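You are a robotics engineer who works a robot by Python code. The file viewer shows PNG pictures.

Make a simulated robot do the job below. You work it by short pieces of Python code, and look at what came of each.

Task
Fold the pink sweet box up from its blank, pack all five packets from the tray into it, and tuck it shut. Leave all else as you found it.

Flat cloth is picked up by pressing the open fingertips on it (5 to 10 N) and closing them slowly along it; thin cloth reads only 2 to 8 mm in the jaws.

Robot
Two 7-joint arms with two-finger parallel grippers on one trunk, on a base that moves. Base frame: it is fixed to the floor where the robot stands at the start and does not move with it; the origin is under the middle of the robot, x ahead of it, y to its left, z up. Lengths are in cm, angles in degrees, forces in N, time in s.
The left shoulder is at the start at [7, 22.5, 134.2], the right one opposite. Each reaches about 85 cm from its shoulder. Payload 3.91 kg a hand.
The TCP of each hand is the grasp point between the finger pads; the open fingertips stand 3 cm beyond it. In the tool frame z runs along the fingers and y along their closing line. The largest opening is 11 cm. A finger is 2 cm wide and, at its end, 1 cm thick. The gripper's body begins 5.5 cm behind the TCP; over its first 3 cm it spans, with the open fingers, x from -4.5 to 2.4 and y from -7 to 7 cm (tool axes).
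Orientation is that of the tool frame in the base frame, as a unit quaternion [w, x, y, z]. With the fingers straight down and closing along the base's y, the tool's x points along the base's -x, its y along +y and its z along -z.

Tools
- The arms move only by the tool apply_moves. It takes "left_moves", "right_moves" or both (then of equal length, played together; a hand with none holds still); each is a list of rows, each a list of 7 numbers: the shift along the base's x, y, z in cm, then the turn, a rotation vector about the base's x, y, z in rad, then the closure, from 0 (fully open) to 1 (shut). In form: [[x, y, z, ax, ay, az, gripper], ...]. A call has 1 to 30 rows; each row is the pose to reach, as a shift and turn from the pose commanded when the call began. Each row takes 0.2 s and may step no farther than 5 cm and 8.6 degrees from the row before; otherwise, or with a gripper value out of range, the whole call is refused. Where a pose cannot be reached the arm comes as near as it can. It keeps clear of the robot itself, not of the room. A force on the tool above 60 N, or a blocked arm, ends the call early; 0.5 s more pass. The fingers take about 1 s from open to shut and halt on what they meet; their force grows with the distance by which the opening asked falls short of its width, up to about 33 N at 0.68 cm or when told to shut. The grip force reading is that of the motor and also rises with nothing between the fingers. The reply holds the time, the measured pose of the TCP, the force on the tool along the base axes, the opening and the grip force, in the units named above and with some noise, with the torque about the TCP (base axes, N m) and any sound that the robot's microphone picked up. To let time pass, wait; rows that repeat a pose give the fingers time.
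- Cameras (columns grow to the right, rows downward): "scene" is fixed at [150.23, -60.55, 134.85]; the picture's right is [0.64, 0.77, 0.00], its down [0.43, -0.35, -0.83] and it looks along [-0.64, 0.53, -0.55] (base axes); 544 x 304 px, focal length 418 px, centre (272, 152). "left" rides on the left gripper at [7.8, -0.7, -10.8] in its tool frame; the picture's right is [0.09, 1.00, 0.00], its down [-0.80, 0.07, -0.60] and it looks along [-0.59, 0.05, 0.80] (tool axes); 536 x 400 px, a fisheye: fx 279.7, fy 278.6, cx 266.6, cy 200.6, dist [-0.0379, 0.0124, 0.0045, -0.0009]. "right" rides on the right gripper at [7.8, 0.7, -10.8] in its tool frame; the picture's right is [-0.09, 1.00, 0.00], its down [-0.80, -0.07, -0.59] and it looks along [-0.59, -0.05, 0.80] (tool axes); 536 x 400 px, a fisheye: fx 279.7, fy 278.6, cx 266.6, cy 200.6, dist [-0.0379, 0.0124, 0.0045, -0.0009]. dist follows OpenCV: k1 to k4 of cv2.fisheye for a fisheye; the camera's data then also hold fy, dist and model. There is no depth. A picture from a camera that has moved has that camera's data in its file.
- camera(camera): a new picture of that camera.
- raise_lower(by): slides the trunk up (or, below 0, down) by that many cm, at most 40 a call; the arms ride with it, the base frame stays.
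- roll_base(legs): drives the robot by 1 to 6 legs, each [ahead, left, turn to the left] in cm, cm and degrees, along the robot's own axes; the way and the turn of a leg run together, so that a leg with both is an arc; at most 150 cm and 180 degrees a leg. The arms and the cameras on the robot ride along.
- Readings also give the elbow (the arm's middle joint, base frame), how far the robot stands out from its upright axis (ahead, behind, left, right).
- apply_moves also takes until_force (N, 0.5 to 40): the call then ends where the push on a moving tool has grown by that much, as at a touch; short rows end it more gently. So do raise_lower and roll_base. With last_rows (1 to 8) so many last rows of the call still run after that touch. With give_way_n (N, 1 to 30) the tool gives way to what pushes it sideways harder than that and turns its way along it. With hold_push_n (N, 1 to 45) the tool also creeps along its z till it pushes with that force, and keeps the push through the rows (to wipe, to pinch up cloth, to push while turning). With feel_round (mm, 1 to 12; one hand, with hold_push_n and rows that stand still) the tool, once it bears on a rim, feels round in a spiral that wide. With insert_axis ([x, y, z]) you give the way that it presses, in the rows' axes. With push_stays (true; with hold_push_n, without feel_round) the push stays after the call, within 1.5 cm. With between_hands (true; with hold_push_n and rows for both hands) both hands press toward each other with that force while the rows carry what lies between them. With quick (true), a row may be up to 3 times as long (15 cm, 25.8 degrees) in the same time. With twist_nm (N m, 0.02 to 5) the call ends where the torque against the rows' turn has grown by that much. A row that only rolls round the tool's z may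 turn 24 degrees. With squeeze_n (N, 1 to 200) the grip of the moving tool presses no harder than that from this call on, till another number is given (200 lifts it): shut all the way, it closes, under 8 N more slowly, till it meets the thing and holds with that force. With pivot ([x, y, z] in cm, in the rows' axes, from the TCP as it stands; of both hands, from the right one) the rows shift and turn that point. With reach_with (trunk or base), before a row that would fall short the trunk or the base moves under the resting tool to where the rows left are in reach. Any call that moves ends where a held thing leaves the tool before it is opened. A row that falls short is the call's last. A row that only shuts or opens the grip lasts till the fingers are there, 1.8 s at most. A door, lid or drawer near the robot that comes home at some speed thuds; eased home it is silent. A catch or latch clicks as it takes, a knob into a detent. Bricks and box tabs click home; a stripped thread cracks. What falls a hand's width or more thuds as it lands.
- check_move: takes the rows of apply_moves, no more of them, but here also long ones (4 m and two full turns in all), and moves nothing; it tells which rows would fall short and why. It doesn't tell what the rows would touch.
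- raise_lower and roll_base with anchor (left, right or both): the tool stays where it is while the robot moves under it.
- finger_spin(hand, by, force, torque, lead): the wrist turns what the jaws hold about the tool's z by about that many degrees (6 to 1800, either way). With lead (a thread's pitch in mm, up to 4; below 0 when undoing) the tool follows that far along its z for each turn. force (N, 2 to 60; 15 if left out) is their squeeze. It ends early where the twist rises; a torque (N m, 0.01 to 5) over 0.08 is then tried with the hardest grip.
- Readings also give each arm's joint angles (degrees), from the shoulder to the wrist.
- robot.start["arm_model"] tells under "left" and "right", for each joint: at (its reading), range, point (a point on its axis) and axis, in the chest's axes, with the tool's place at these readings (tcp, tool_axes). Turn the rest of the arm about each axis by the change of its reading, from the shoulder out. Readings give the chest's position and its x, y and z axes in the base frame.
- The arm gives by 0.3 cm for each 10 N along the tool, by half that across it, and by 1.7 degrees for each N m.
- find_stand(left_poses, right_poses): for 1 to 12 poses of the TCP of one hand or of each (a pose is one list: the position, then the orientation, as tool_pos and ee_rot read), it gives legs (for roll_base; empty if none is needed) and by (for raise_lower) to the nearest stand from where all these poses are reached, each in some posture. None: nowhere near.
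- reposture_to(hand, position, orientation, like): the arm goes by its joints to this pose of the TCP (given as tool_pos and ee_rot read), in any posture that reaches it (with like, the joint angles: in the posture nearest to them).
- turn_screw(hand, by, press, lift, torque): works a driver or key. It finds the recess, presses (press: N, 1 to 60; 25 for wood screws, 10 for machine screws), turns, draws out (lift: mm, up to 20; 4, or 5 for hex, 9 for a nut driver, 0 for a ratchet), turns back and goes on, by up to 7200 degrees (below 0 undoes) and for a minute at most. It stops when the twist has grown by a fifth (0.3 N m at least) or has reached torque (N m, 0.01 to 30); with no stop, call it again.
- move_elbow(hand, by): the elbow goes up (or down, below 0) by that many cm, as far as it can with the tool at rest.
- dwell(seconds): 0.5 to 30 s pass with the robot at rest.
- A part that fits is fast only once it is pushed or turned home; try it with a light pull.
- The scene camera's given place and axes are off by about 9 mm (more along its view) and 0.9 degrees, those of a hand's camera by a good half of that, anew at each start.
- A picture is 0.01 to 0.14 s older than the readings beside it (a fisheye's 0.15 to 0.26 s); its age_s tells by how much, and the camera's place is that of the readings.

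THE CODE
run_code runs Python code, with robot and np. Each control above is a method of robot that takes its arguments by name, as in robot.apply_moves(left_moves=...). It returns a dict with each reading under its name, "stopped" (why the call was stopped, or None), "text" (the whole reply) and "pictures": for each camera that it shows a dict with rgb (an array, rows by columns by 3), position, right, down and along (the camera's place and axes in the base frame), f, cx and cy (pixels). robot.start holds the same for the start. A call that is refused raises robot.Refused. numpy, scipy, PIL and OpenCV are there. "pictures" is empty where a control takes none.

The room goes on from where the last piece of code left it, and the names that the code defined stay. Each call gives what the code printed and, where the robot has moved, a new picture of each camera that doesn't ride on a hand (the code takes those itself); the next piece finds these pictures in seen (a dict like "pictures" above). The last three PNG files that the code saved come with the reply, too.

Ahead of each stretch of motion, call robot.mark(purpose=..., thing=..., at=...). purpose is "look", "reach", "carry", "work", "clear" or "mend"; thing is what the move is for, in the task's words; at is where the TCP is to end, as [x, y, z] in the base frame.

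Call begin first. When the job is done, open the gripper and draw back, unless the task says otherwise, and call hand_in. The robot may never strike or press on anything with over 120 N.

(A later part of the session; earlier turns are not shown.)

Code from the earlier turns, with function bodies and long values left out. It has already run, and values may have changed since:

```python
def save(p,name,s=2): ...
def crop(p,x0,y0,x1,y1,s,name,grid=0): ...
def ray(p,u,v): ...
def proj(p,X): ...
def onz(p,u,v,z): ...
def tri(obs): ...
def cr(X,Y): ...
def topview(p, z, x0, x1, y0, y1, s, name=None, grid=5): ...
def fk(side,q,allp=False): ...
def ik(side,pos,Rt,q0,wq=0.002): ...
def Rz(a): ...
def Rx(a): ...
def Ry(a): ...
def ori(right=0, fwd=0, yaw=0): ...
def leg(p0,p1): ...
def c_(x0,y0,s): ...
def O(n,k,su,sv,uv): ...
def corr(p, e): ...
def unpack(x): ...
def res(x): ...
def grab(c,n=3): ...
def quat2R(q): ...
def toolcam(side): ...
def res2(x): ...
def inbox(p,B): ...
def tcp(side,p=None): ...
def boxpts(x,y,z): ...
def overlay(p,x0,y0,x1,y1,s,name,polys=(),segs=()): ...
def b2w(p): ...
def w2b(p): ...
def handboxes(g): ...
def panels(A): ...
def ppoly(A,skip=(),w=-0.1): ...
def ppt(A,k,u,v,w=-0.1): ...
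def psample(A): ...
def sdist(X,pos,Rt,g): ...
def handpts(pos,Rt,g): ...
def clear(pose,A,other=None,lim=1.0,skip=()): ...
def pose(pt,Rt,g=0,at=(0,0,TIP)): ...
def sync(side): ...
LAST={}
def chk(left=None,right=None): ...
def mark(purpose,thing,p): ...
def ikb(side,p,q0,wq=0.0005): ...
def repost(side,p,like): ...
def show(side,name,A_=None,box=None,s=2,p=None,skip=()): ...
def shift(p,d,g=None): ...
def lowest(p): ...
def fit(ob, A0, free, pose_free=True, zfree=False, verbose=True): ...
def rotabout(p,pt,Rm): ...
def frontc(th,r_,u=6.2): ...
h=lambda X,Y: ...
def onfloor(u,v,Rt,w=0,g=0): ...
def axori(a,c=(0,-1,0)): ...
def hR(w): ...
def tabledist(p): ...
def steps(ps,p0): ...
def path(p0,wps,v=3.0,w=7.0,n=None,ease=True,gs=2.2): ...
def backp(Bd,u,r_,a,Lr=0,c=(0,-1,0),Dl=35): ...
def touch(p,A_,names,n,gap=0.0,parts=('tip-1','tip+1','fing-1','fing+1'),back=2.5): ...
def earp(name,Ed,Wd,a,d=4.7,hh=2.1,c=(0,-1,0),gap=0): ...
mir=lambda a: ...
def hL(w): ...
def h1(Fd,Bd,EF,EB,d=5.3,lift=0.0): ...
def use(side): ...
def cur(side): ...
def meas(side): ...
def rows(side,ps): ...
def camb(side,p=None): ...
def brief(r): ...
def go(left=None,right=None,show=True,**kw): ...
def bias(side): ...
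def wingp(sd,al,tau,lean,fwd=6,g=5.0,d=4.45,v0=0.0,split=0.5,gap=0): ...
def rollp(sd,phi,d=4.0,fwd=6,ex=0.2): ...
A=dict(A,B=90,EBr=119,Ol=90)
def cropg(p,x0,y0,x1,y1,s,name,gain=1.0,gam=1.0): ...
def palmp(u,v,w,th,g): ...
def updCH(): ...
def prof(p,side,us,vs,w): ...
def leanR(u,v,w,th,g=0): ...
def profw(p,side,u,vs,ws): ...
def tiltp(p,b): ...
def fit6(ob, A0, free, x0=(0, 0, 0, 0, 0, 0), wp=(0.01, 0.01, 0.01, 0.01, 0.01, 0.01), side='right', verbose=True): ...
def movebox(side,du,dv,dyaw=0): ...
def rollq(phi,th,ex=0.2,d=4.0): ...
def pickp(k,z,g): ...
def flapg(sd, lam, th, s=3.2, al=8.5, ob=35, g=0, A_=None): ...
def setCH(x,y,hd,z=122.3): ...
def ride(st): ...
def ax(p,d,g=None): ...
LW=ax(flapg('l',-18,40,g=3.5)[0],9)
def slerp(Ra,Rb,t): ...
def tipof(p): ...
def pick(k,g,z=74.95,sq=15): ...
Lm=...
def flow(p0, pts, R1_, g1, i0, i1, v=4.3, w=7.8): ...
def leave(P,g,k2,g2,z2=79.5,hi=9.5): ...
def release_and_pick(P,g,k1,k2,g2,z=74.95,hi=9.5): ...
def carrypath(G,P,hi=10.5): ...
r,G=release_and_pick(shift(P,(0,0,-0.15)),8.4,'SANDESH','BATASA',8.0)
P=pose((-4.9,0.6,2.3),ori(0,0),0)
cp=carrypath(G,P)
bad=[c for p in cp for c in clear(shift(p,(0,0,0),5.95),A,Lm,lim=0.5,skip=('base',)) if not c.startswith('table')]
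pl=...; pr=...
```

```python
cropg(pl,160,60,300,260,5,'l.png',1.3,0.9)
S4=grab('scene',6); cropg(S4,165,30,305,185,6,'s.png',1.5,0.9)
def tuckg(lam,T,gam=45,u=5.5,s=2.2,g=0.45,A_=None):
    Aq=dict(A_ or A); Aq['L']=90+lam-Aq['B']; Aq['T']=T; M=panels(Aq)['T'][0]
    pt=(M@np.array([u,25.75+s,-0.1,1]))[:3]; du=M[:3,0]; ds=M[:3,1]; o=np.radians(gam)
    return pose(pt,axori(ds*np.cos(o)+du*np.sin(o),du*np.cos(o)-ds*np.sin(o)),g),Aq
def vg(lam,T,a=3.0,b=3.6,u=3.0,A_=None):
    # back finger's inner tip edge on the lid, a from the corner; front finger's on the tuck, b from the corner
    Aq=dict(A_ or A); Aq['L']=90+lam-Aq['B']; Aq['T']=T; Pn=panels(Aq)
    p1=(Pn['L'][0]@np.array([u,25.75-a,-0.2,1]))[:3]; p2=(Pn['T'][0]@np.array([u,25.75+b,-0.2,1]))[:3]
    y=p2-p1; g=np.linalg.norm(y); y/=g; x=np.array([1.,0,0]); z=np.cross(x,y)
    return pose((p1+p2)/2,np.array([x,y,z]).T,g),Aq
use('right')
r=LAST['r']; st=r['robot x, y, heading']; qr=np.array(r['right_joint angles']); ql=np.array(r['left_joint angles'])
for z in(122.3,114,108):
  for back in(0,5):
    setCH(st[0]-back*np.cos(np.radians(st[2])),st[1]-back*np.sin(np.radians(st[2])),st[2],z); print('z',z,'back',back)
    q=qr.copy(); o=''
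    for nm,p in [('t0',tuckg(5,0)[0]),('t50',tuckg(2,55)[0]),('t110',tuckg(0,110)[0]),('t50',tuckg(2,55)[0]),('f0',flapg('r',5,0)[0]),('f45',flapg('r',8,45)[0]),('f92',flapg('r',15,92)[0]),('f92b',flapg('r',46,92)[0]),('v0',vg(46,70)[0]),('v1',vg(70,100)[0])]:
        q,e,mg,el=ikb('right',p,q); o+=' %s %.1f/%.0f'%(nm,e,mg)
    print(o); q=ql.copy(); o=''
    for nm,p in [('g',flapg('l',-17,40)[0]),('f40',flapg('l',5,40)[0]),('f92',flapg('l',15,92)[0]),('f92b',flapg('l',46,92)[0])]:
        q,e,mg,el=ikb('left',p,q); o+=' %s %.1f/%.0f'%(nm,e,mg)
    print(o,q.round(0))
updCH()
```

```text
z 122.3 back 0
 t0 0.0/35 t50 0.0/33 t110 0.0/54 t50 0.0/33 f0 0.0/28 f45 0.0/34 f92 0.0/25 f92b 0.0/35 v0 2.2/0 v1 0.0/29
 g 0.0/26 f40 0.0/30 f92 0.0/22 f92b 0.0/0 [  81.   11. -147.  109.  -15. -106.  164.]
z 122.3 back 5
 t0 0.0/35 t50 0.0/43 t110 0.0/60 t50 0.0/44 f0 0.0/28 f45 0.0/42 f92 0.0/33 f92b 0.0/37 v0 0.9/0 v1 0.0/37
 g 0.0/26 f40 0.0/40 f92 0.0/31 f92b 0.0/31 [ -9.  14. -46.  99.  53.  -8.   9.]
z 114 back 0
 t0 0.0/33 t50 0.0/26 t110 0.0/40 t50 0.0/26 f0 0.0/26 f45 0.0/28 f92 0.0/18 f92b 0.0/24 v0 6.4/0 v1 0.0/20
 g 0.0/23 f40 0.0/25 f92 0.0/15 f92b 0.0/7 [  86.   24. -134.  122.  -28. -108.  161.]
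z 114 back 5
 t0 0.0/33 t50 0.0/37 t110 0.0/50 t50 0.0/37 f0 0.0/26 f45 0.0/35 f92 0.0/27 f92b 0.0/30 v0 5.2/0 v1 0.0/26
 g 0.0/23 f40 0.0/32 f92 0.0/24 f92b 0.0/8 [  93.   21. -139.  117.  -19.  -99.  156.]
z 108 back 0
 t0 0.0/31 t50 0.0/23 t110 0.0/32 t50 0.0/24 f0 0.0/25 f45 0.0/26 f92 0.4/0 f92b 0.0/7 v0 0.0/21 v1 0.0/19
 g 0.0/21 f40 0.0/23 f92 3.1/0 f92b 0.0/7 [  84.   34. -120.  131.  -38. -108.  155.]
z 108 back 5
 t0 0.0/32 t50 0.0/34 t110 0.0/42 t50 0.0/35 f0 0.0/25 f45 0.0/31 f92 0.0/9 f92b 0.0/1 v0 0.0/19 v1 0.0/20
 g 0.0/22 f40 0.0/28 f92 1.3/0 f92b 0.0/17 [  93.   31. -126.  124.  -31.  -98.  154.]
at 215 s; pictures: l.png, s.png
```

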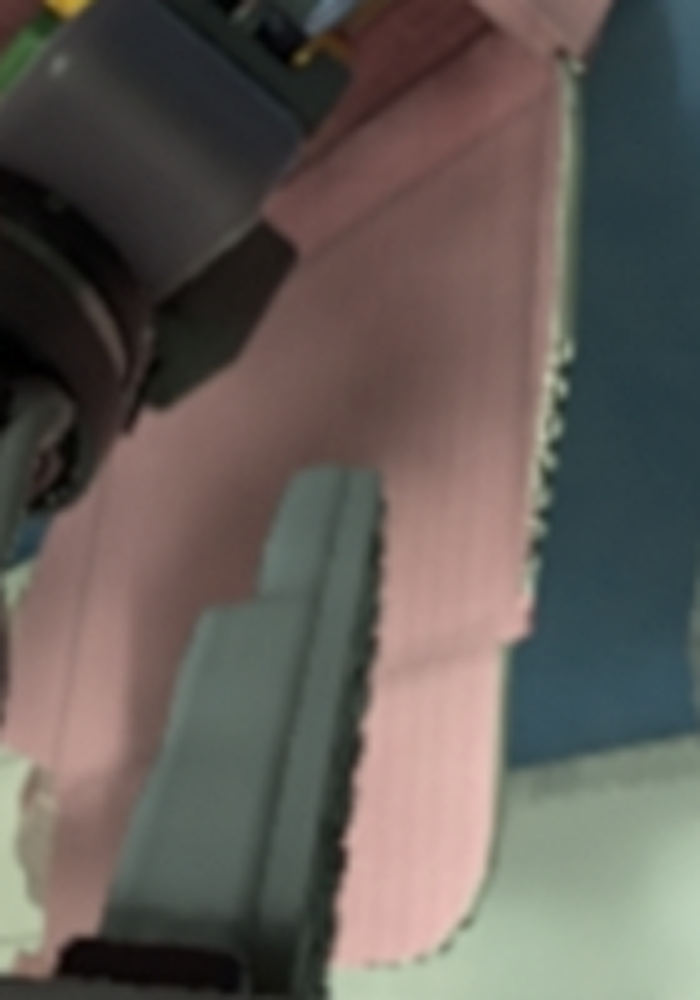

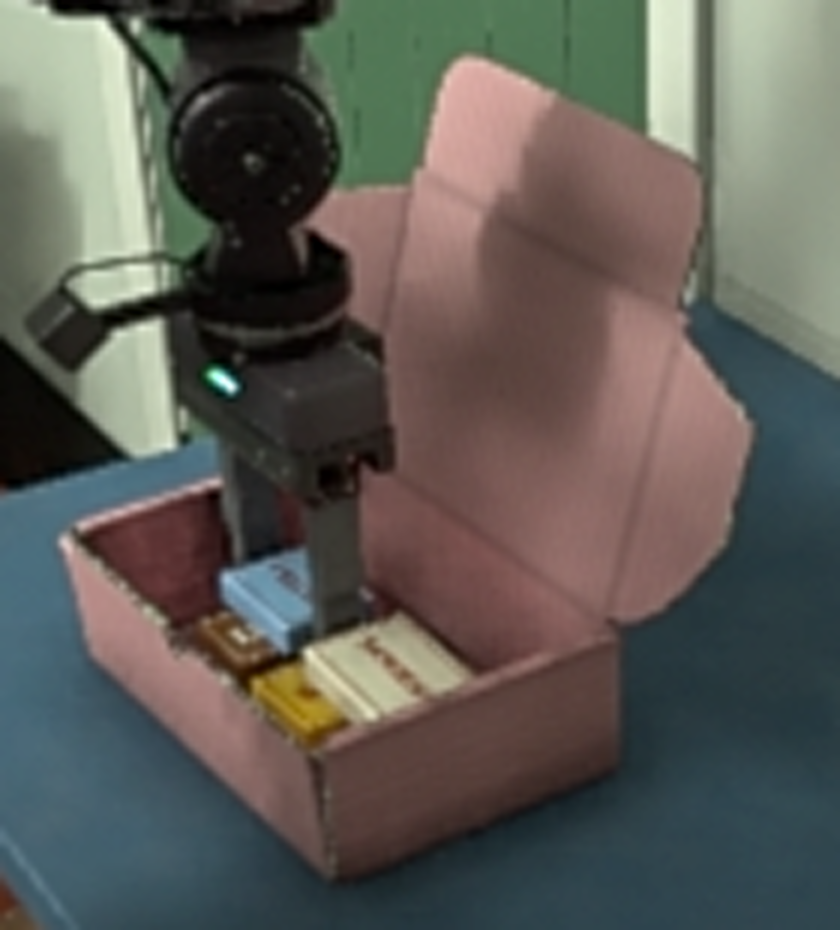

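```python
cl=c_(160,60,5); cs=c_(165,30,6)
ob=[('left',pl,'Ol',-10.8,6.8,h(577,98),-0.2),('left',pl,'Ol',-17.1,6.8,cl(580,62),-0.2),('left',pl,'F',10.5,-12.95,h(233,177),-0.1),('left',pl,'base',10.05,-6.58,h(284,139)),
('left',pl,'L',-9.7,25.75,cl(530,635),-0.1),('left',pl,'Dl',-15.12,18.64,cl(562,345),-0.1),('left',pl,'L',-9.7,13.1,cl(562,72),0),
('scene',S4,'L',-9.7,25.75,cs(417,168)),('scene',S4,'L',9.7,25.75,cs(685,315)),('scene',S4,'Dr',15.1,23.36,cs(754,425)),('scene',S4,'Dr',15.12,18.64,cs(730,540)),('scene',S4,'Dl',-15.1,23.36,cs(328,193)),('scene',S4,'L',9.7,13.0,cs(610,620)),
('scene',S4,'Or',10.8,-6.8,cs(335,882),-0.2),('scene',S4,'Or',10.8,6.8,cs(620,768),-0.2),('scene',S4,'Or',17.1,-6.8,cs(325,752),-0.2),('scene',S4,'Or',17.1,6.8,cs(620,632),-0.2),('scene',S4,'Ol',-10.8,-6.8,cs(88,652),-0.2),('scene',S4,'Ol',-17.1,-6.8,cs(62,540),-0.2)]
x,Aq=fit6(ob,A,['F','B','L','Dl','Dr'],wp=(0.01,0.01,20,20,20,0.01),side='left')
show('left','l.png',Aq,box=(160,40,320,270),s=4,p=pl,skip=('EFl','EFr','EBl','EBr','Il','Ir'))
```

```text
pose [ 0.04 -0.05  0.05  0.01 -0.    0.12] {'F': 85.1, 'B': 83.0, 'L': -10.6, 'Dl': 42.3, 'Dr': 1.9}
[[0.3, -0.4], [0.5, -0.1], [-0.8, 1.0], [-1.1, -1.2], [0.5, -0.6], [0.1, -44.3], [-0.3, 7.0], [1.0, 0.7], [0.8, 0.9], [0.6, 0.7], [-0.6, 0.9], [-5.0, 0.0], [0.6, 0.1], [0.5, 0.6], [0.3, -0.2], [0.0, -0.0], [-0.1, 0.9], [0.4, -0.5], [1.6, -2.4]]
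at 215 s; pictures: l.png
```

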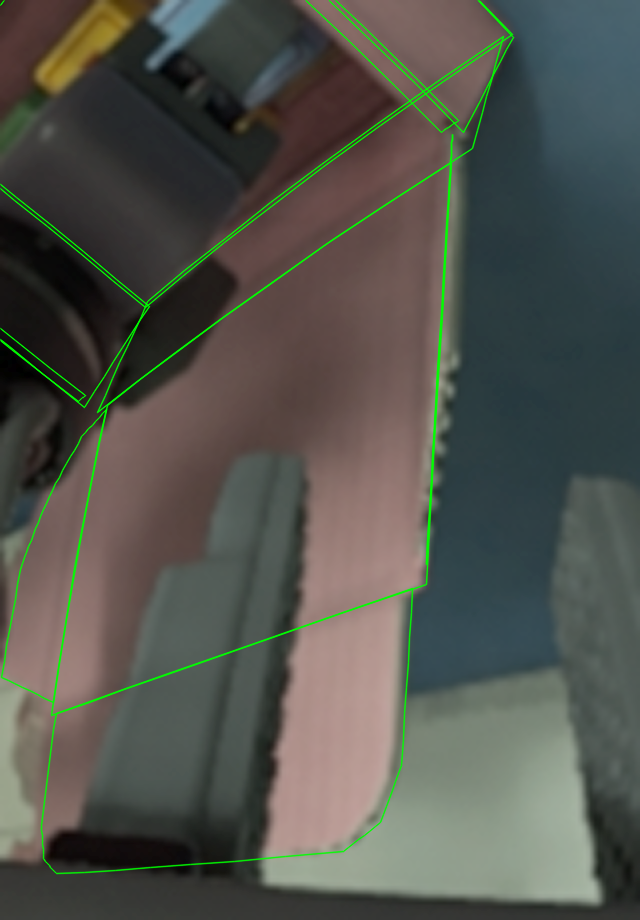

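```python
A.update({'F':85,'B':83,'L':-10.6,'Dl':40.5,'Dr':1,'T':0})
A5=dict(A); A5['B']=85
use('right'); P0=cur('right'); P1=shift(P0,(0,0,-0.12),6.75)
OB=35
def lidA(lam,thl,thr,T,B=85): return {**A,'B':B,'L':90+lam-B,'Dl':thl,'Dr':thr,'T':T}
kr=[shift(P1,(0,0,7)),ax(tuckg(5,0,g=3,A_=A5)[0],6),tuckg(5,0,A_=A5)[0],tuckg(5,35,A_=A5)[0],tuckg(5,70,A_=A5)[0],tuckg(5,106,A_=A5)[0],ax(tuckg(5,85,A_=A5)[0],6),ax(flapg('r',5,0,A_=A5)[0],5),flapg('r',5,0,A_=A5)[0],flapg('r',6,45,A_=A5)[0],flapg('r',9,93,A_=A5)[0],flapg('r',27,93,A_=A5)[0],flapg('r',44,93,A_=A5)[0]]
use('left')
kl=[LW,ax(flapg('l',-17.6,40.5)[0],3),flapg('l',-17.6,40.5)[0]]+[flapg('l',5,40,A_=A5)[0]]*6+[flapg('l',6,66,A_=A5)[0],flapg('l',9,93,A_=A5)[0],flapg('l',27,93,A_=A5)[0],flapg('l',44,93,A_=A5)[0]]
chk(left=kl,right=kr)
for lam,th,T in[(5,0,52),(6,30,52),(7,60,52),(9,93,52),(25,93,52),(44,93,52),(44,93,60),(44,93,42)]:
    Aq=lidA(lam,th,th,T); p=flapg('r',lam,th,A_=A5,g=0.2)[0]; pl_=flapg('l',lam,th,A_=A5,g=0.2)[0]
    print(lam,th,T,tipof(p),clear(p,Aq,pl_,lim=2.0,skip=('Dr',)))
for T in(0,40,80,106):
    p=tuckg(5,T,A_=A5)[0]; print(T,tipof(p),clear(p,lidA(5,40,0,T),lim=2.5,skip=('T',)),b2w(p[0]-22*p[1][:,2]))
for lam,T,a,b in[(44,52,3,3.6),(46,70,3,3.6),(50,90,3,3.6),(60,98,3,3.6),(68,98,3,3.6),(72,98,3,3.6)]:
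    p,Aq=vg(lam,T,a,b,A_=A5); Aq.update({'Dl':88,'Dr':88}); print(lam,T,tipof(p),'gap %.1f lean %.0f'%(p[2],np.degrees(np.arctan2(p[1][1,2],-p[1][2,2]))),clear(p,Aq,lim=1.5),'tuck tip',(panels(Aq)['T'][0]@np.array([0,31.55,-0.2,1]))[:3])
```

```text
right hand would fall short: row 13 (row 13: joint 3, 7 at its end (1 is at the shoulder); short by 1.2 cm and 5.0 degrees; another posture of the arm reaches the last pose; with reach_with the robot looks for a place from which the rows are in reach)
5 0 52 [12.9   6.49 14.61] []
6 30 52 [12.47  4.75 14.43] []
7 60 52 [11.3   3.44 14.25] []
9 93 52 [ 9.53  2.74 14.04] ['T/body 1.1']
25 93 52 [ 9.53  0.74 12.5 ] ['T/body 1.1']
44 93 52 [ 9.53 -0.98 10.04] ['T/body 1.1']
44 93 60 [ 9.53 -0.98 10.04] ['T/carr+1 1.2']
44 93 42 [ 9.53 -0.98 10.04] ['T/motor 1.1']
0 [ 5.5   5.92 21.09] ['L/tip-1 1.4'] [ 94.53  -9.59 112.9 ]
40 [ 5.5   4.56 20.45] ['L/tip-1 1.4'] [ 93.8  -21.85 107.17]
80 [ 5.5   3.92 19.09] ['L/tip+1 1.4'] [ 93.46 -27.57  94.89]
106 [ 5.5   4.06 18.11] ['L/tip+1 1.1'] [ 93.53 -26.33  86.07]
44 52 [ 3.   -2.38 14.17] gap 6.0 lean -17 ['L/tip-1 0.1', 'T/tip+1 0.0'] tuck tip [ 0.   -7.44 14.85]
46 70 [ 3.   -2.51 13.29] gap 5.5 lean -5 ['L/tip-1 0.1', 'T/tip+1 0.0'] tuck tip [ 0.   -7.24 12.59]
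50 90 [ 3.   -2.59 12.1 ] gap 4.8 lean 10 ['L/tip-1 0.1', 'T/tip+1 -0.0'] tuck tip [ 0.   -6.38 10.  ]
60 98 [ 3.   -3.26 10.19] gap 4.5 lean 25 ['L/tip-1 0.1', 'T/tip+1 0.0'] tuck tip [ 0.   -6.12  7.21]
68 98 [ 3.   -3.72  8.69] gap 4.5 lean 33 ['F/tip+1 1.2', 'L/tip-1 0.1', 'T/tip+1 -0.0'] tuck tip [ 0.   -6.14  5.34]
72 98 [ 3.   -3.87  7.92] gap 4.5 lean 37 ['F/tip+1 0.6', 'L/tip-1 0.1', 'T/tip+1 0.0'] tuck tip [ 0.   -6.05  4.41]
at 215 s; pictures: scene
```

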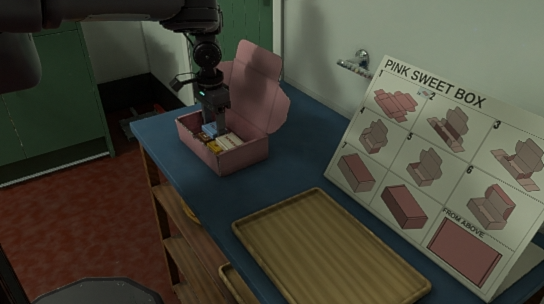

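```python
use('right'); TP=ax(tuckg(5,0,g=3,A_=A5)[0],7); b=tipof(P1)
rp=flow(P1,[b+[0,0,4.5],[-3,0.3,11],[4,1.5,19],tipof(TP)],TP[1],3,1,3,v=3.8)
use('left'); l0=cur('left'); AL=8.3
LG=flapg('l',-17.6,40.5,al=AL,g=2.6)[0]
lp=path(l0,[ax(LG,5),LG],v=2.2); lp=[l0]*(len(rp)-len(lp))+lp
print(len(rp),steps(rp,P1))
for a_,b_ in zip(rp,lp): print(tipof(a_),clear(a_,A,b_,lim=1.2),'|',clear(b_,A,lim=1.0))
chk(left=lp,right=rp)
```

```text
17 (np.float64(3.744676300148472), np.float64(7.699405481139571))
[-4.9   0.6   3.68] ['Ol/fing+1 1.1', 'Sl/fing+1 0.4', 'Il/fing+1 0.4'] | []
[-4.81  0.58  7.42] [] | []
[-3.16  0.31 10.76] [] | []
[-1.11  0.43 13.48] [] | []
[ 0.03  0.62 14.78] [] | []
[ 0.87  0.81 15.67] [] | []
[ 1.6   0.98 16.43] [] | []
[ 2.31  1.15 17.16] [] | []
[ 3.07  1.32 17.97] [] | []
[ 4.   1.5 19. ] [] | []
[ 5.07  1.81 20.23] [] | []
[ 6.1   2.3  21.39] [] | []
[ 7.1   2.91 22.51] [] | []
[ 8.09  3.61 23.59] [] | []
[ 9.07  4.37 24.62] [] | []
[10.05  5.17 25.63] [] | []
[10.45  5.49 26.02] [] | []
every row is in reach
at 215 s; pictures: scene
```

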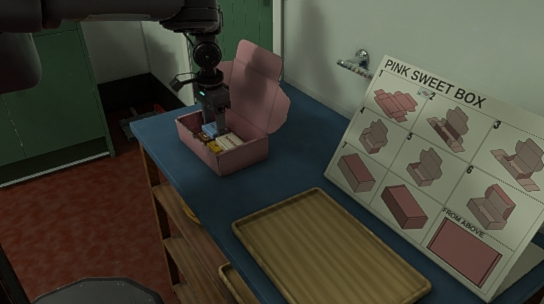

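```python
use('right'); mark('clear','BATASA packet',rp[2])
r=go(right=[P1,P1],show=False); print(r['stopped'],r['right_finger_gap'])
if not r['stopped'] and r['right_finger_gap']>6.4:
    use('right'); mark('reach','tuck flap and left side flap of the lid of the pink sweet box',TP)
    r=go(left=lp,right=rp); updCH()
    pl=grab('left',3); pr=grab('right',3)
    show('left','l.png',A,p=pl,skip=('EFl','EFr','EBl','EBr','Il','Ir','Sl','Sr')); show('right','r.png',A,p=pr,skip=('EFl','EFr','EBl','EBr','Il','Ir','Sl','Sr'))
```

```text
None 6.76
  left off [-0.1   0.04 -0.04] 0.3 deg
  right off [-0.04  0.22 -0.16] 0.3 deg
t=222.1 stopped=None
 left tip [-12.38   7.89  14.8 ] F [-0.09 -0.21  0.5 ] T [ 0.02 -0.04  0.  ] gap 2.62 grip 0.0 q [ 75  48 -81  91 -65   3  89]
 right tip [10.17  5.65 26.  ] F [ 0.77  0.55 -0.5 ] T [ 0.   -0.04 -0.03] gap 3.05 grip 0.1 q [ 104   48 -111   92  -41   38   52]
 | left joints allow a turn about the tool's z of: [280.0, -90.0]
 | right joints allow a turn about the tool's z of: [130.0, -240.0]
at 222 s; pictures: scene, l.png, r.png
```

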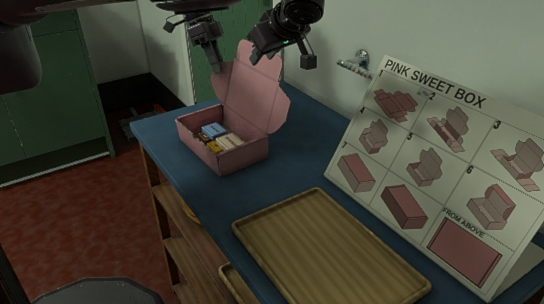

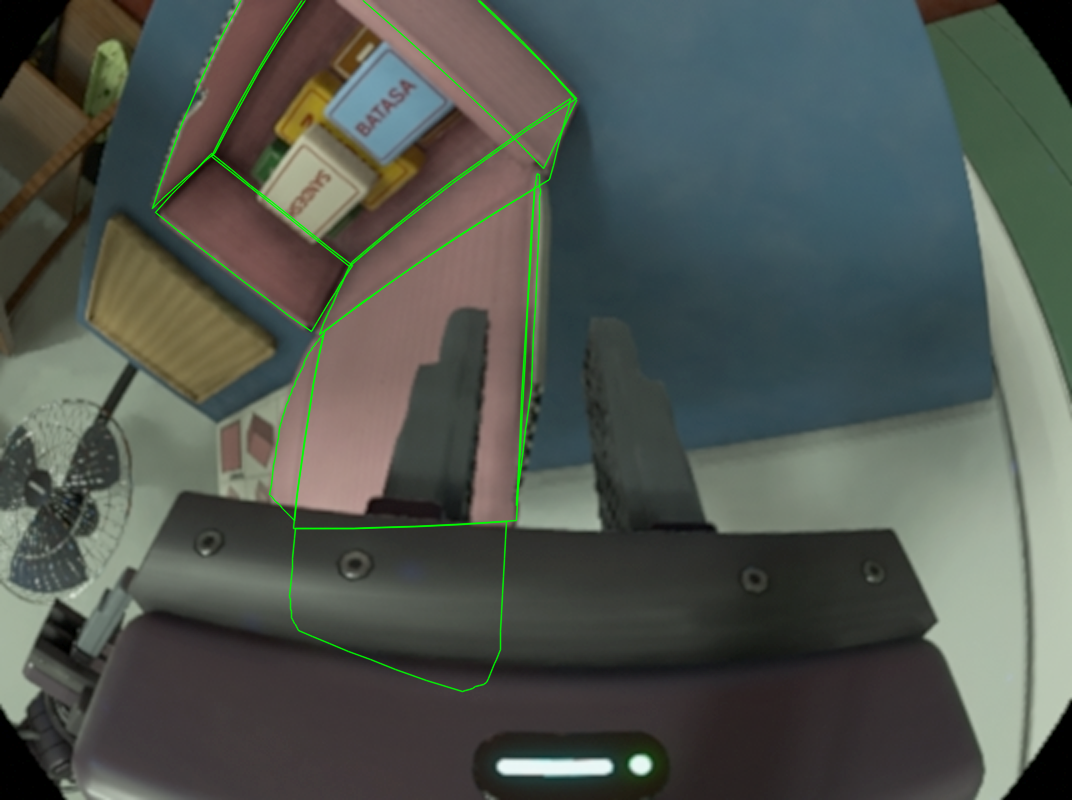

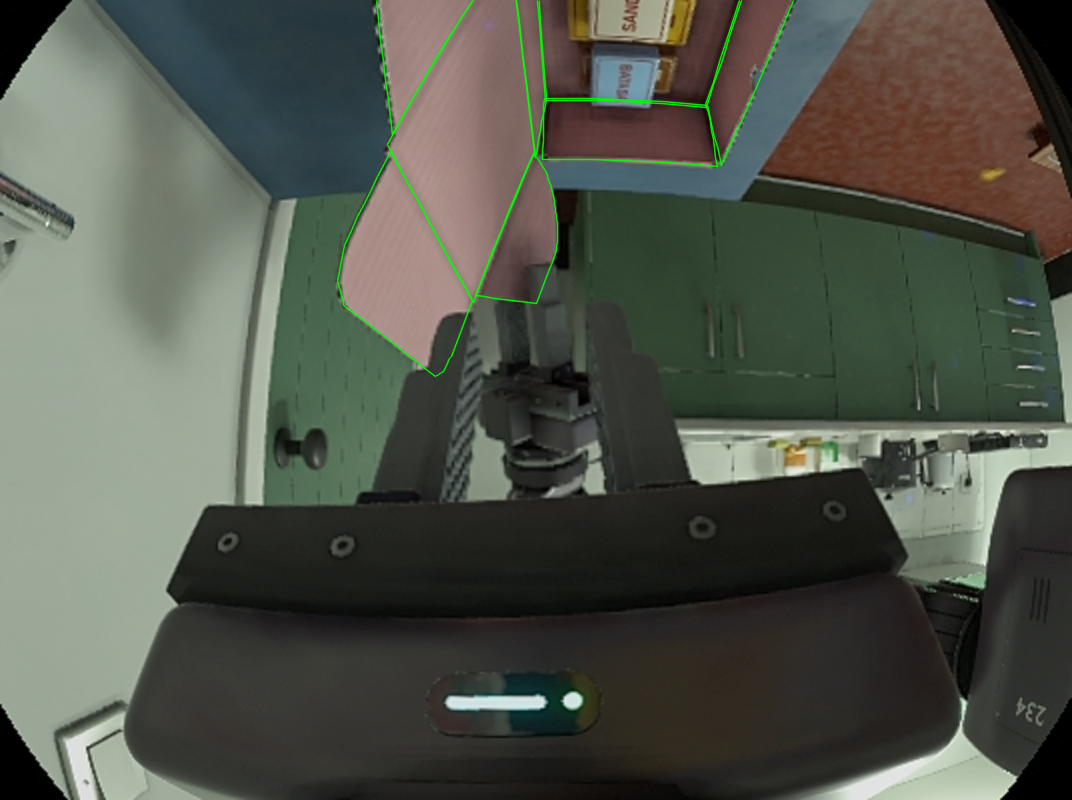

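```python
use('left')
def lg(lam,th,B,g=0): return flapg('l',lam,th,al=AL,g=g,A_={**A,'B':B})[0]
mark('work','lid of the pink sweet box: bring it upright',lg(5,40.5,85))
r=go(left=[lg(-17.6,40.5,83)],squeeze_n=20)
if not r['stopped'] and r['left_finger_gap']<0.5:
    ls=[lg(l,40.5,83+2*(l+17.6)/22.6) for l in(-15.5,-11,-6,-1,3,5)]
    r=go(left=ls)
    A=lidA(5,40.5,1,0)
    pr=grab('right',3); show('right','r.png',A,p=pr,skip=('EFl','EFr','EBl','EBr','Il','Ir','Sl','Sr'))
    pl=grab('left',3); show('left','l.png',A,p=pl,skip=('EFl','EFr','EBl','EBr','Il','Ir','Sl','Sr'))
```

```text
left off [-0.22 -0.12  0.1 ] 0.3 deg
t=223.3 stopped=None
 left tip [-12.23   7.78  14.93] F [-0.02 -1.3   1.8 ] T [-0.11 -0.05 -0.07] gap 0.24 grip 32.5 q [ 74  49 -81  91 -64   4  89]
 right tip [10.22  5.61 26.03] F [0.3  0.02 0.8 ] T [ 0.01 -0.01  0.  ] gap 3.05 grip 0.1 q [ 104   48 -111   92  -41   38   52]
 | left_mean force: [-0.02, -0.4, 0.37]
 | right_mean force: [-0.1, 0.11, -0.12]
 | left joints allow a turn about the tool's z of: [280.0, -90.0]
  left off [-0.09 -0.03  0.26] 0.2 deg
t=225.1 stopped=None
 left tip [-12.4    4.41  14.45] F [-1.12  0.33  1.7 ] T [0.02 0.06 0.02] gap 0.24 grip 20.3 q [ 64  64 -82 117 -40 -20  81]
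 right tip [10.19  5.63 26.01] F [-1.16 -0.67  0.2 ] T [0.01 0.01 0.02] gap 3.05 grip 0.0 q [ 104   48 -111   92  -41   38   52]
 | left joints allow a turn about the tool's z of: [260.0, -90.0]
at 225 s; pictures: scene, r.png, l.png
```

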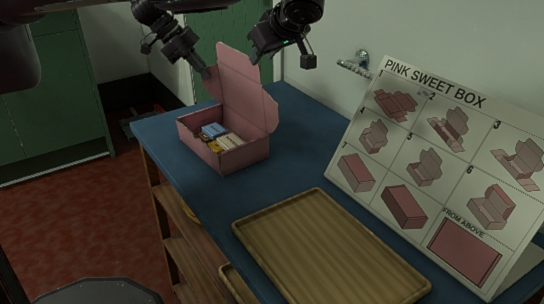

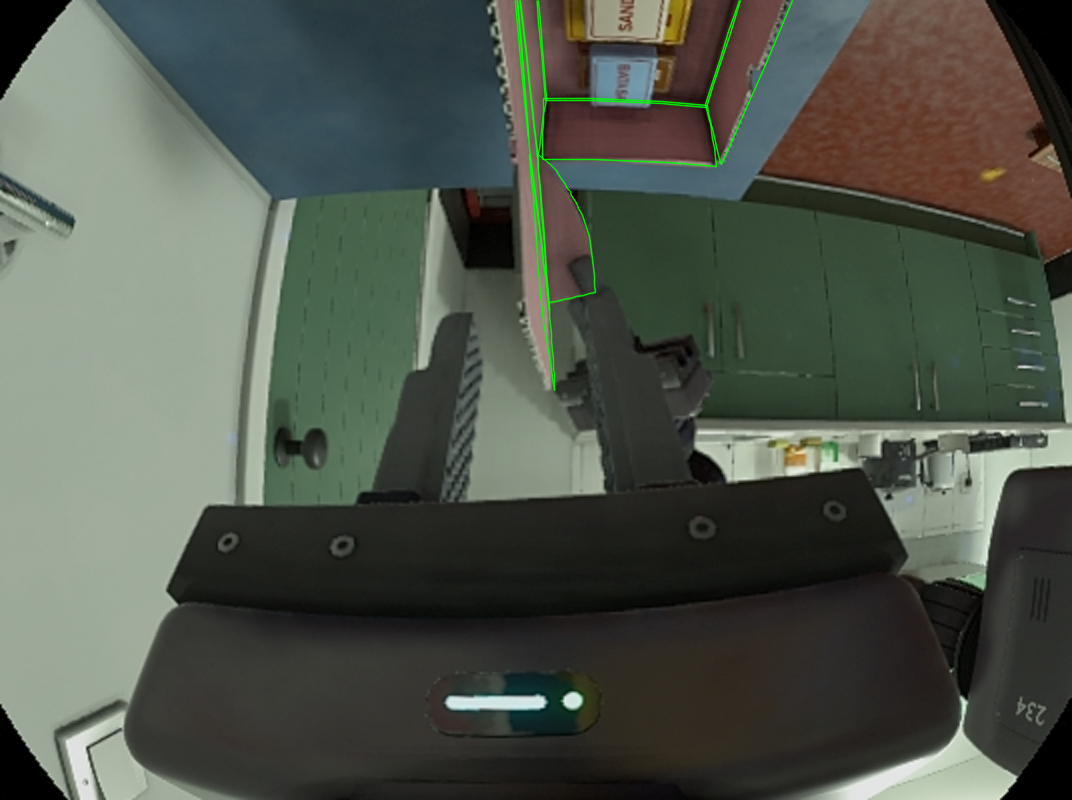

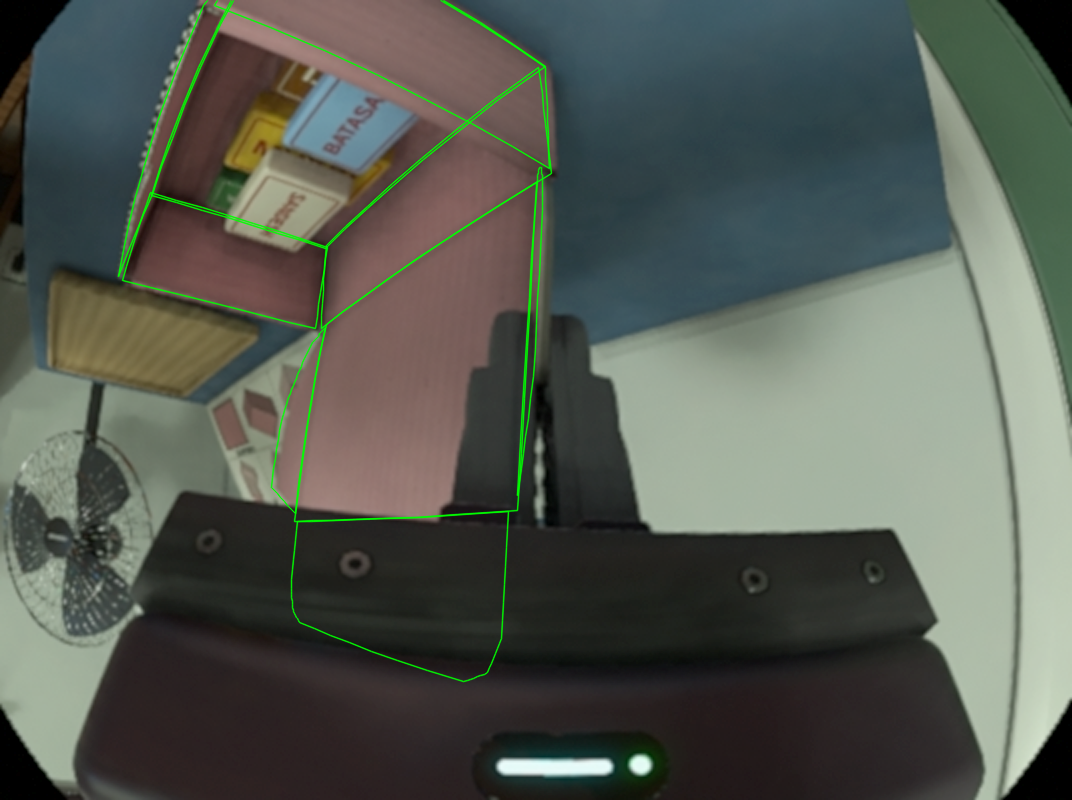

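```python
movebox('right',0,0.2,1.0)
use('right'); q0=cur('right')
TG=tuckg(5,0,g=0.5,A_=A)[0]
ap=path(q0,[ax(TG,3,2.6),ax(TG,0,1.6)],v=2.5)+[TG]
Ts=[3,10,18,26,34,42,50,58,66,74,82,90,98,104,107]
fo=[tuckg(5,T,g=0.5,A_=A)[0] for T in Ts]
FG=flapg('r',5,0,al=AL,g=3,A_=A)[0]
w1=ax(tuckg(5,82,A_=A)[0],1.5,1.6); w2=ax(tuckg(5,56,A_=A)[0],6,2.8); w3=pose((15.5,4.5,22.5),slerp(w2[1],FG[1],0.65),3); w4=ax(FG,5.5)
bk=path(fo[-1],[w1,w2,w3,w4],v=3.5,w=8.0)
Lm=meas('left'); use('right')
print(len(ap),len(fo),len(bk),steps(ap+fo+bk,q0))
for p in ap: print(tipof(p),clear(p,A,Lm,lim=0.8))
for p in bk: print(tipof(p),'%.1f'%p[2],clear(p,{**A,'T':52},Lm,lim=1.0))
chk(right=ap+fo); chk(right=[TG,fo[5],fo[10],fo[-1],w1,w2,w3,w4,FG])
```

```text
6 15 15 (np.float64(1.9274057195590142), np.float64(8.000000000000012))
[10.01  5.25 25.52] []
[ 8.68  5.56 24.24] []
[ 7.35  5.77 22.94] []
[ 6.03  5.89 21.62] []
[ 5.5   5.92 21.09] ['T/tip-1 0.7']
[ 5.5   5.92 21.09] ['T/tip-1 0.1']
[ 5.53  3.98 18.11] 0.6 ['T/tip-1 0.5']
[ 5.77  3.67 18.32] 1.0 ['T/tip-1 0.4']
[ 6.17  3.25 18.69] 1.3 ['T/tip-1 0.2']
[ 6.67  2.74 19.19] 1.7 ['T/tip-1 -0.1']
[ 7.44  1.93 20.11] 2.1 ['T/tip-1 -0.5']
[ 8.46  1.04 21.21] 2.5 ['T/tip-1 0.4']
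[ 9.59  0.5  21.98] 2.8 []
[10.86  0.69 22.23] 2.9 []
[12.35  1.49 22.43] 2.9 []
[13.79  2.59 22.55] 3.0 []
[14.95  3.72 22.58] 3.0 []
[15.55  4.6  22.46] 3.0 []
[15.83  5.28 21.45] 3.0 []
[16.02  5.88 19.67] 3.0 []
[16.05  6.11 18.9 ] 3.0 []
every row is in reach
every row is in reach
at 225 s; pictures: scene
```

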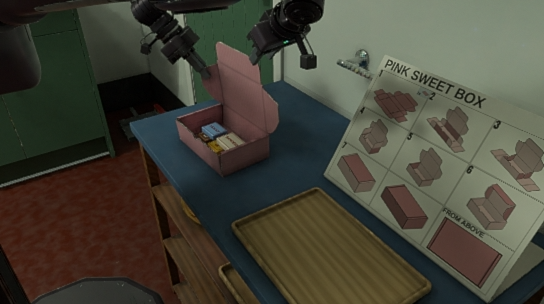

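```python
use('right'); mark('reach','tuck flap of the pink sweet box',TG)
r=go(right=ap,show=False); print(r['stopped'],r['right_finger_gap'],r['right_contact_force'],r['left_contact_force'])
if not r['stopped'] and np.linalg.norm(r['right_contact_force'])<6:
    mark('work','tuck flap of the pink sweet box: crease it',fo[-1])
    r=go(right=fo)
    pr=grab('right',3); show('right','r.png',{**A,'T':100},p=pr,skip=('EFl','EFr','EBl','EBr','Il','Ir','Sl','Sr'))
    pl=grab('left',3); show('left','l.png',{**A,'T':100},p=pl,skip=('EFl','EFr','EBl','EBr','Il','Ir','Sl','Sr'))
```

```text
None 0.87 [0.0, 0.0, 0.3] [1.2, 0.4, 3.0]
  right off [-0.2  -0.03  0.2 ] 0.4 deg
t=230.7 stopped=None
 left tip [-12.46   4.28  14.38] F [-0.54  0.67  0.8 ] T [ 0.09 -0.07  0.03] gap 0.24 grip 20.4 q [ 66  64 -85 116 -39 -19  81]
 right tip [ 5.29  4.12 18.33] F [ 0.02 -0.4   5.6 ] T [ 0.02 -0.03  0.05] gap 0.42 grip 2.5 q [  55   40 -119   84   66   17  -34]
 | right joints allow a turn about the tool's z of: [290.0, -140.0]
at 231 s; pictures: scene, r.png, l.png
```

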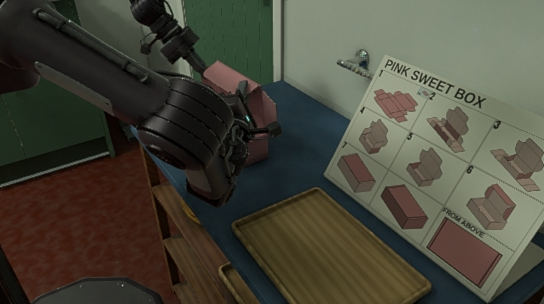

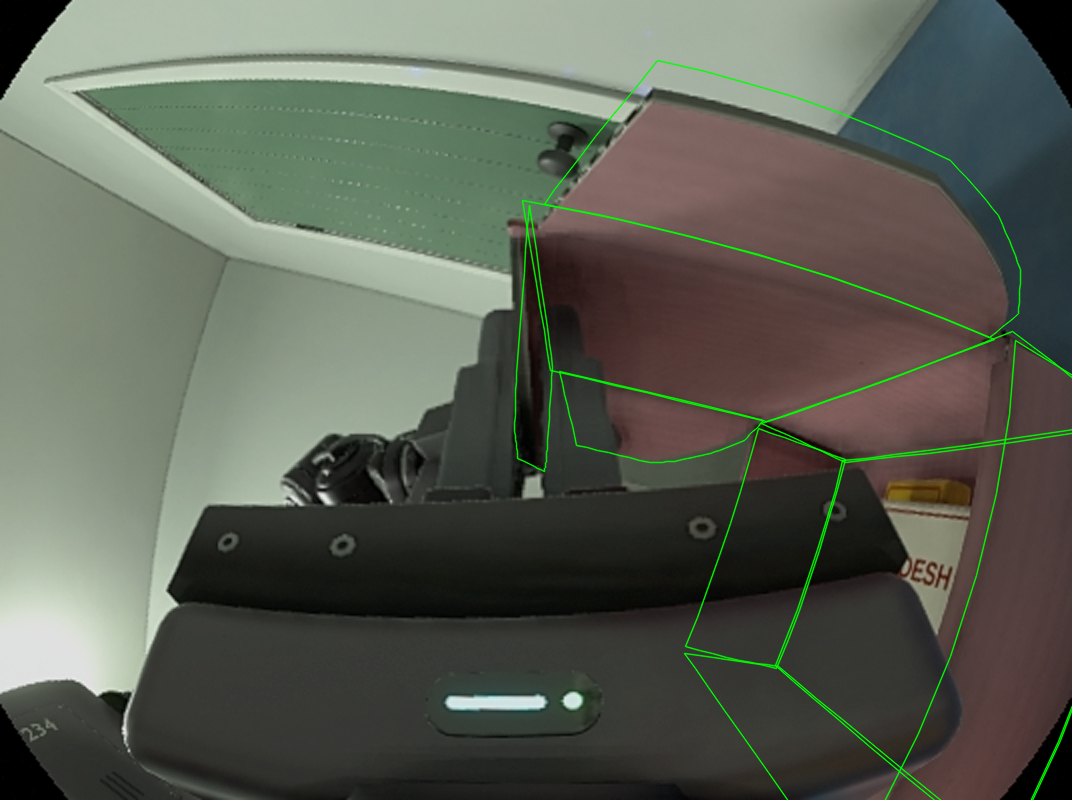

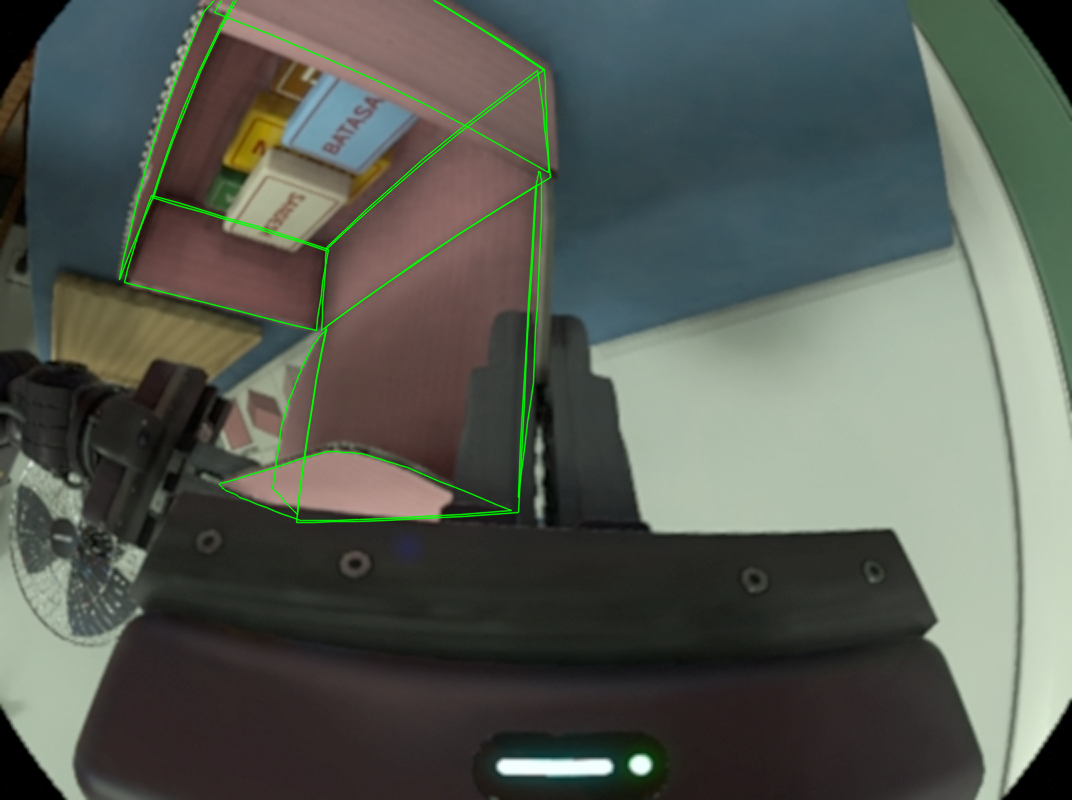

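```python
use('right'); mark('reach','right side flap of the lid of the pink sweet box',bk[-1])
r=go(right=bk); updCH()
sk=('EFl','EFr','EBl','EBr','Il','Ir','Sl','Sr')
pr=grab('right',3); show('right','r.png',{**A,'T':50},p=pr,skip=sk)
pl=grab('left',3); show('left','l.png',{**A,'T':50},p=pl,skip=sk)
S5=grab('scene',4); cropg(S5,165,30,305,185,6,'s.png',1.5,0.9)
```

```text
right off [-0.06 -0.03  0.02] 0.3 deg
t=234.3 stopped=None
 left tip [-12.44   4.34  14.4 ] F [0.79 0.25 1.8 ] T [0.04 0.06 0.05] gap 0.24 grip 20.2 q [ 66  64 -85 116 -39 -19  81]
 right tip [15.87  6.2  18.79] F [-0.22  0.59  0.3 ] T [ 0.05  0.   -0.01] gap 3.04 grip 0.0 q [ 100   46 -115   84  -46   34   42]
 | right joints allow a turn about the tool's z of: [140.0, -230.0]
at 234 s; pictures: scene, r.png, l.png, s.png
```

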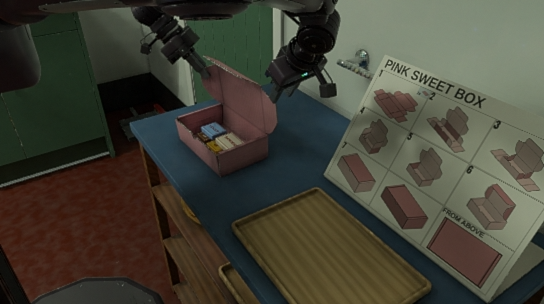

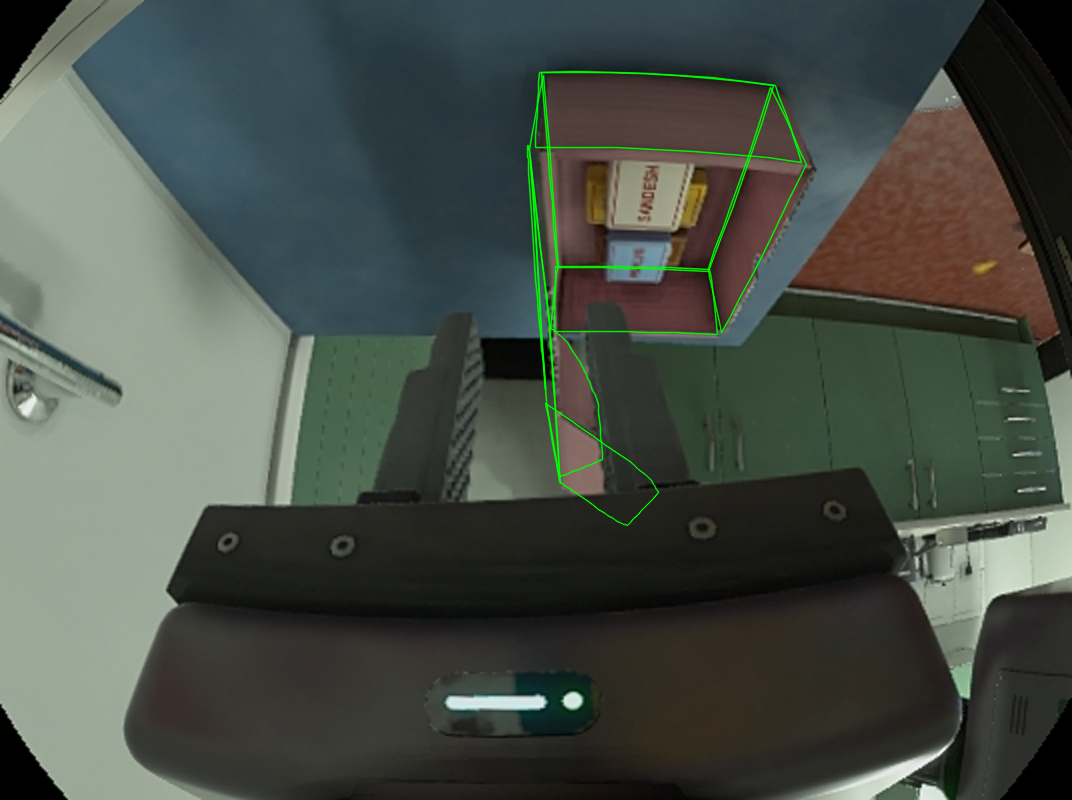

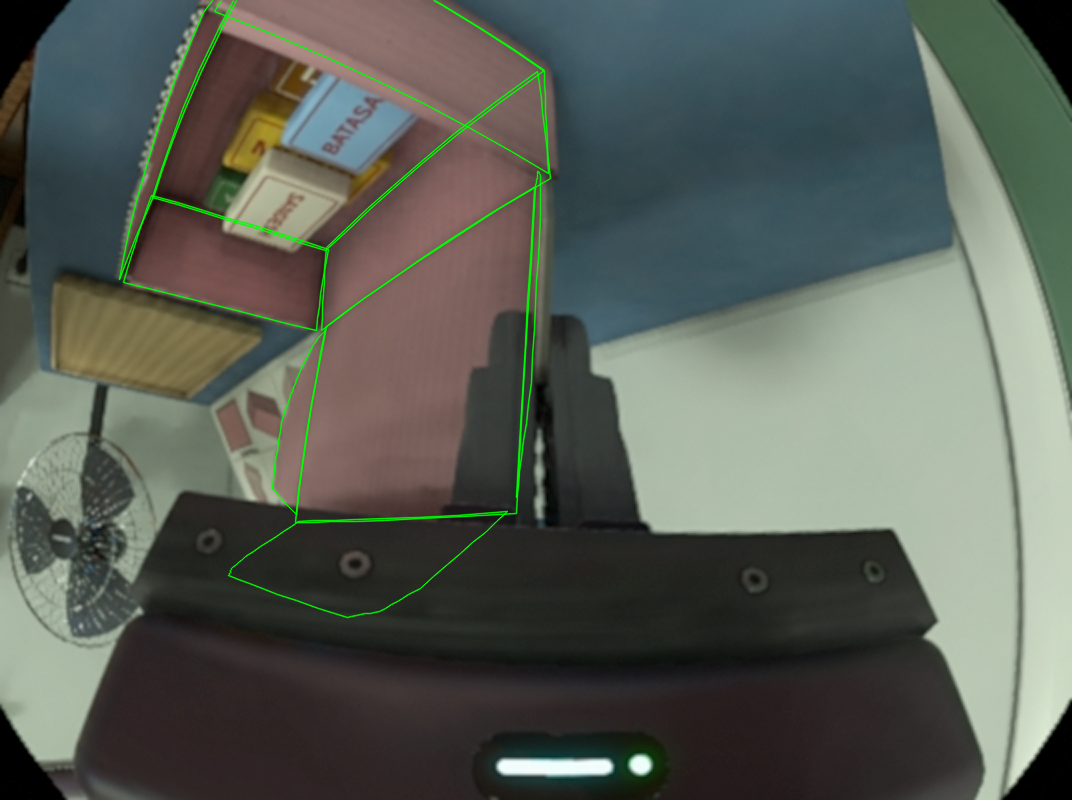

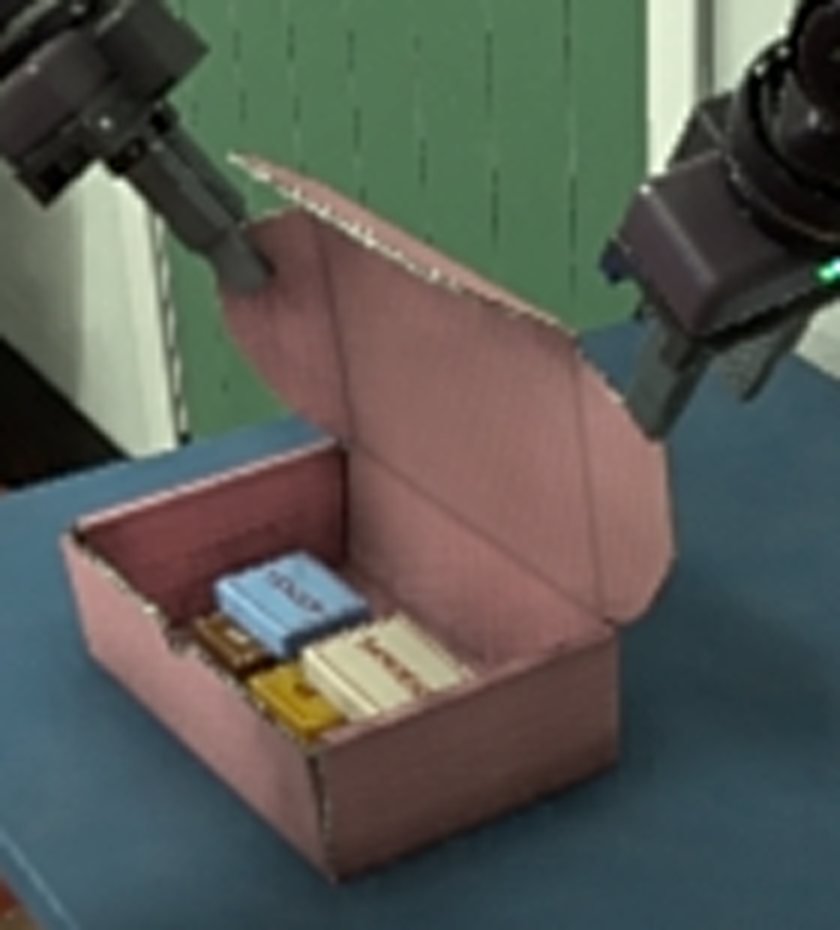

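```python
cropg(pr,250,20,420,260,4,'r.png',1.6,0.9)
ob=[('scene',S5,'T',-8.5,31.1,cs(230,157)),('scene',S5,'L',9.7,25.75,cs(577,340)),('scene',S5,'Dr',15.12,18.64,cs(674,555)),('scene',S5,'Dr',15.1,23.36,cs(665,447)),('scene',S5,'L',9.7,13.0,cs(607,618)),('scene',S5,'L',-9.7,13.0,cs(350,442)),
('scene',S5,'Or',10.8,-6.8,cs(337,883),-0.2),('scene',S5,'Or',10.8,6.8,cs(618,762),-0.2),('scene',S5,'Or',17.1,-6.8,cs(322,750),-0.2),('scene',S5,'Or',17.1,6.8,cs(618,630),-0.2),('scene',S5,'Ol',-10.8,-6.8,cs(88,652),-0.2)]
x,Aq=fit6(ob,{**A,'T':50},['B','L','T','Dr'],wp=(0.01,0.01,20,20,20,0.01),side='right')
```

```text
pose [-0.27 -0.24 -0.    0.   -0.   -0.1 ] {'B': 85.1, 'L': 9.4, 'T': 53.6, 'Dr': 1.8}
[[-0.3, -0.1], [0.1, -0.3], [-0.0, 0.1], [0.1, -0.0], [-0.4, 0.1], [0.8, 0.5], [0.1, -0.1], [0.0, 0.0], [0.5, -0.2], [-0.3, 0.5], [-0.5, -0.5]]
at 234 s; pictures: r.png
```

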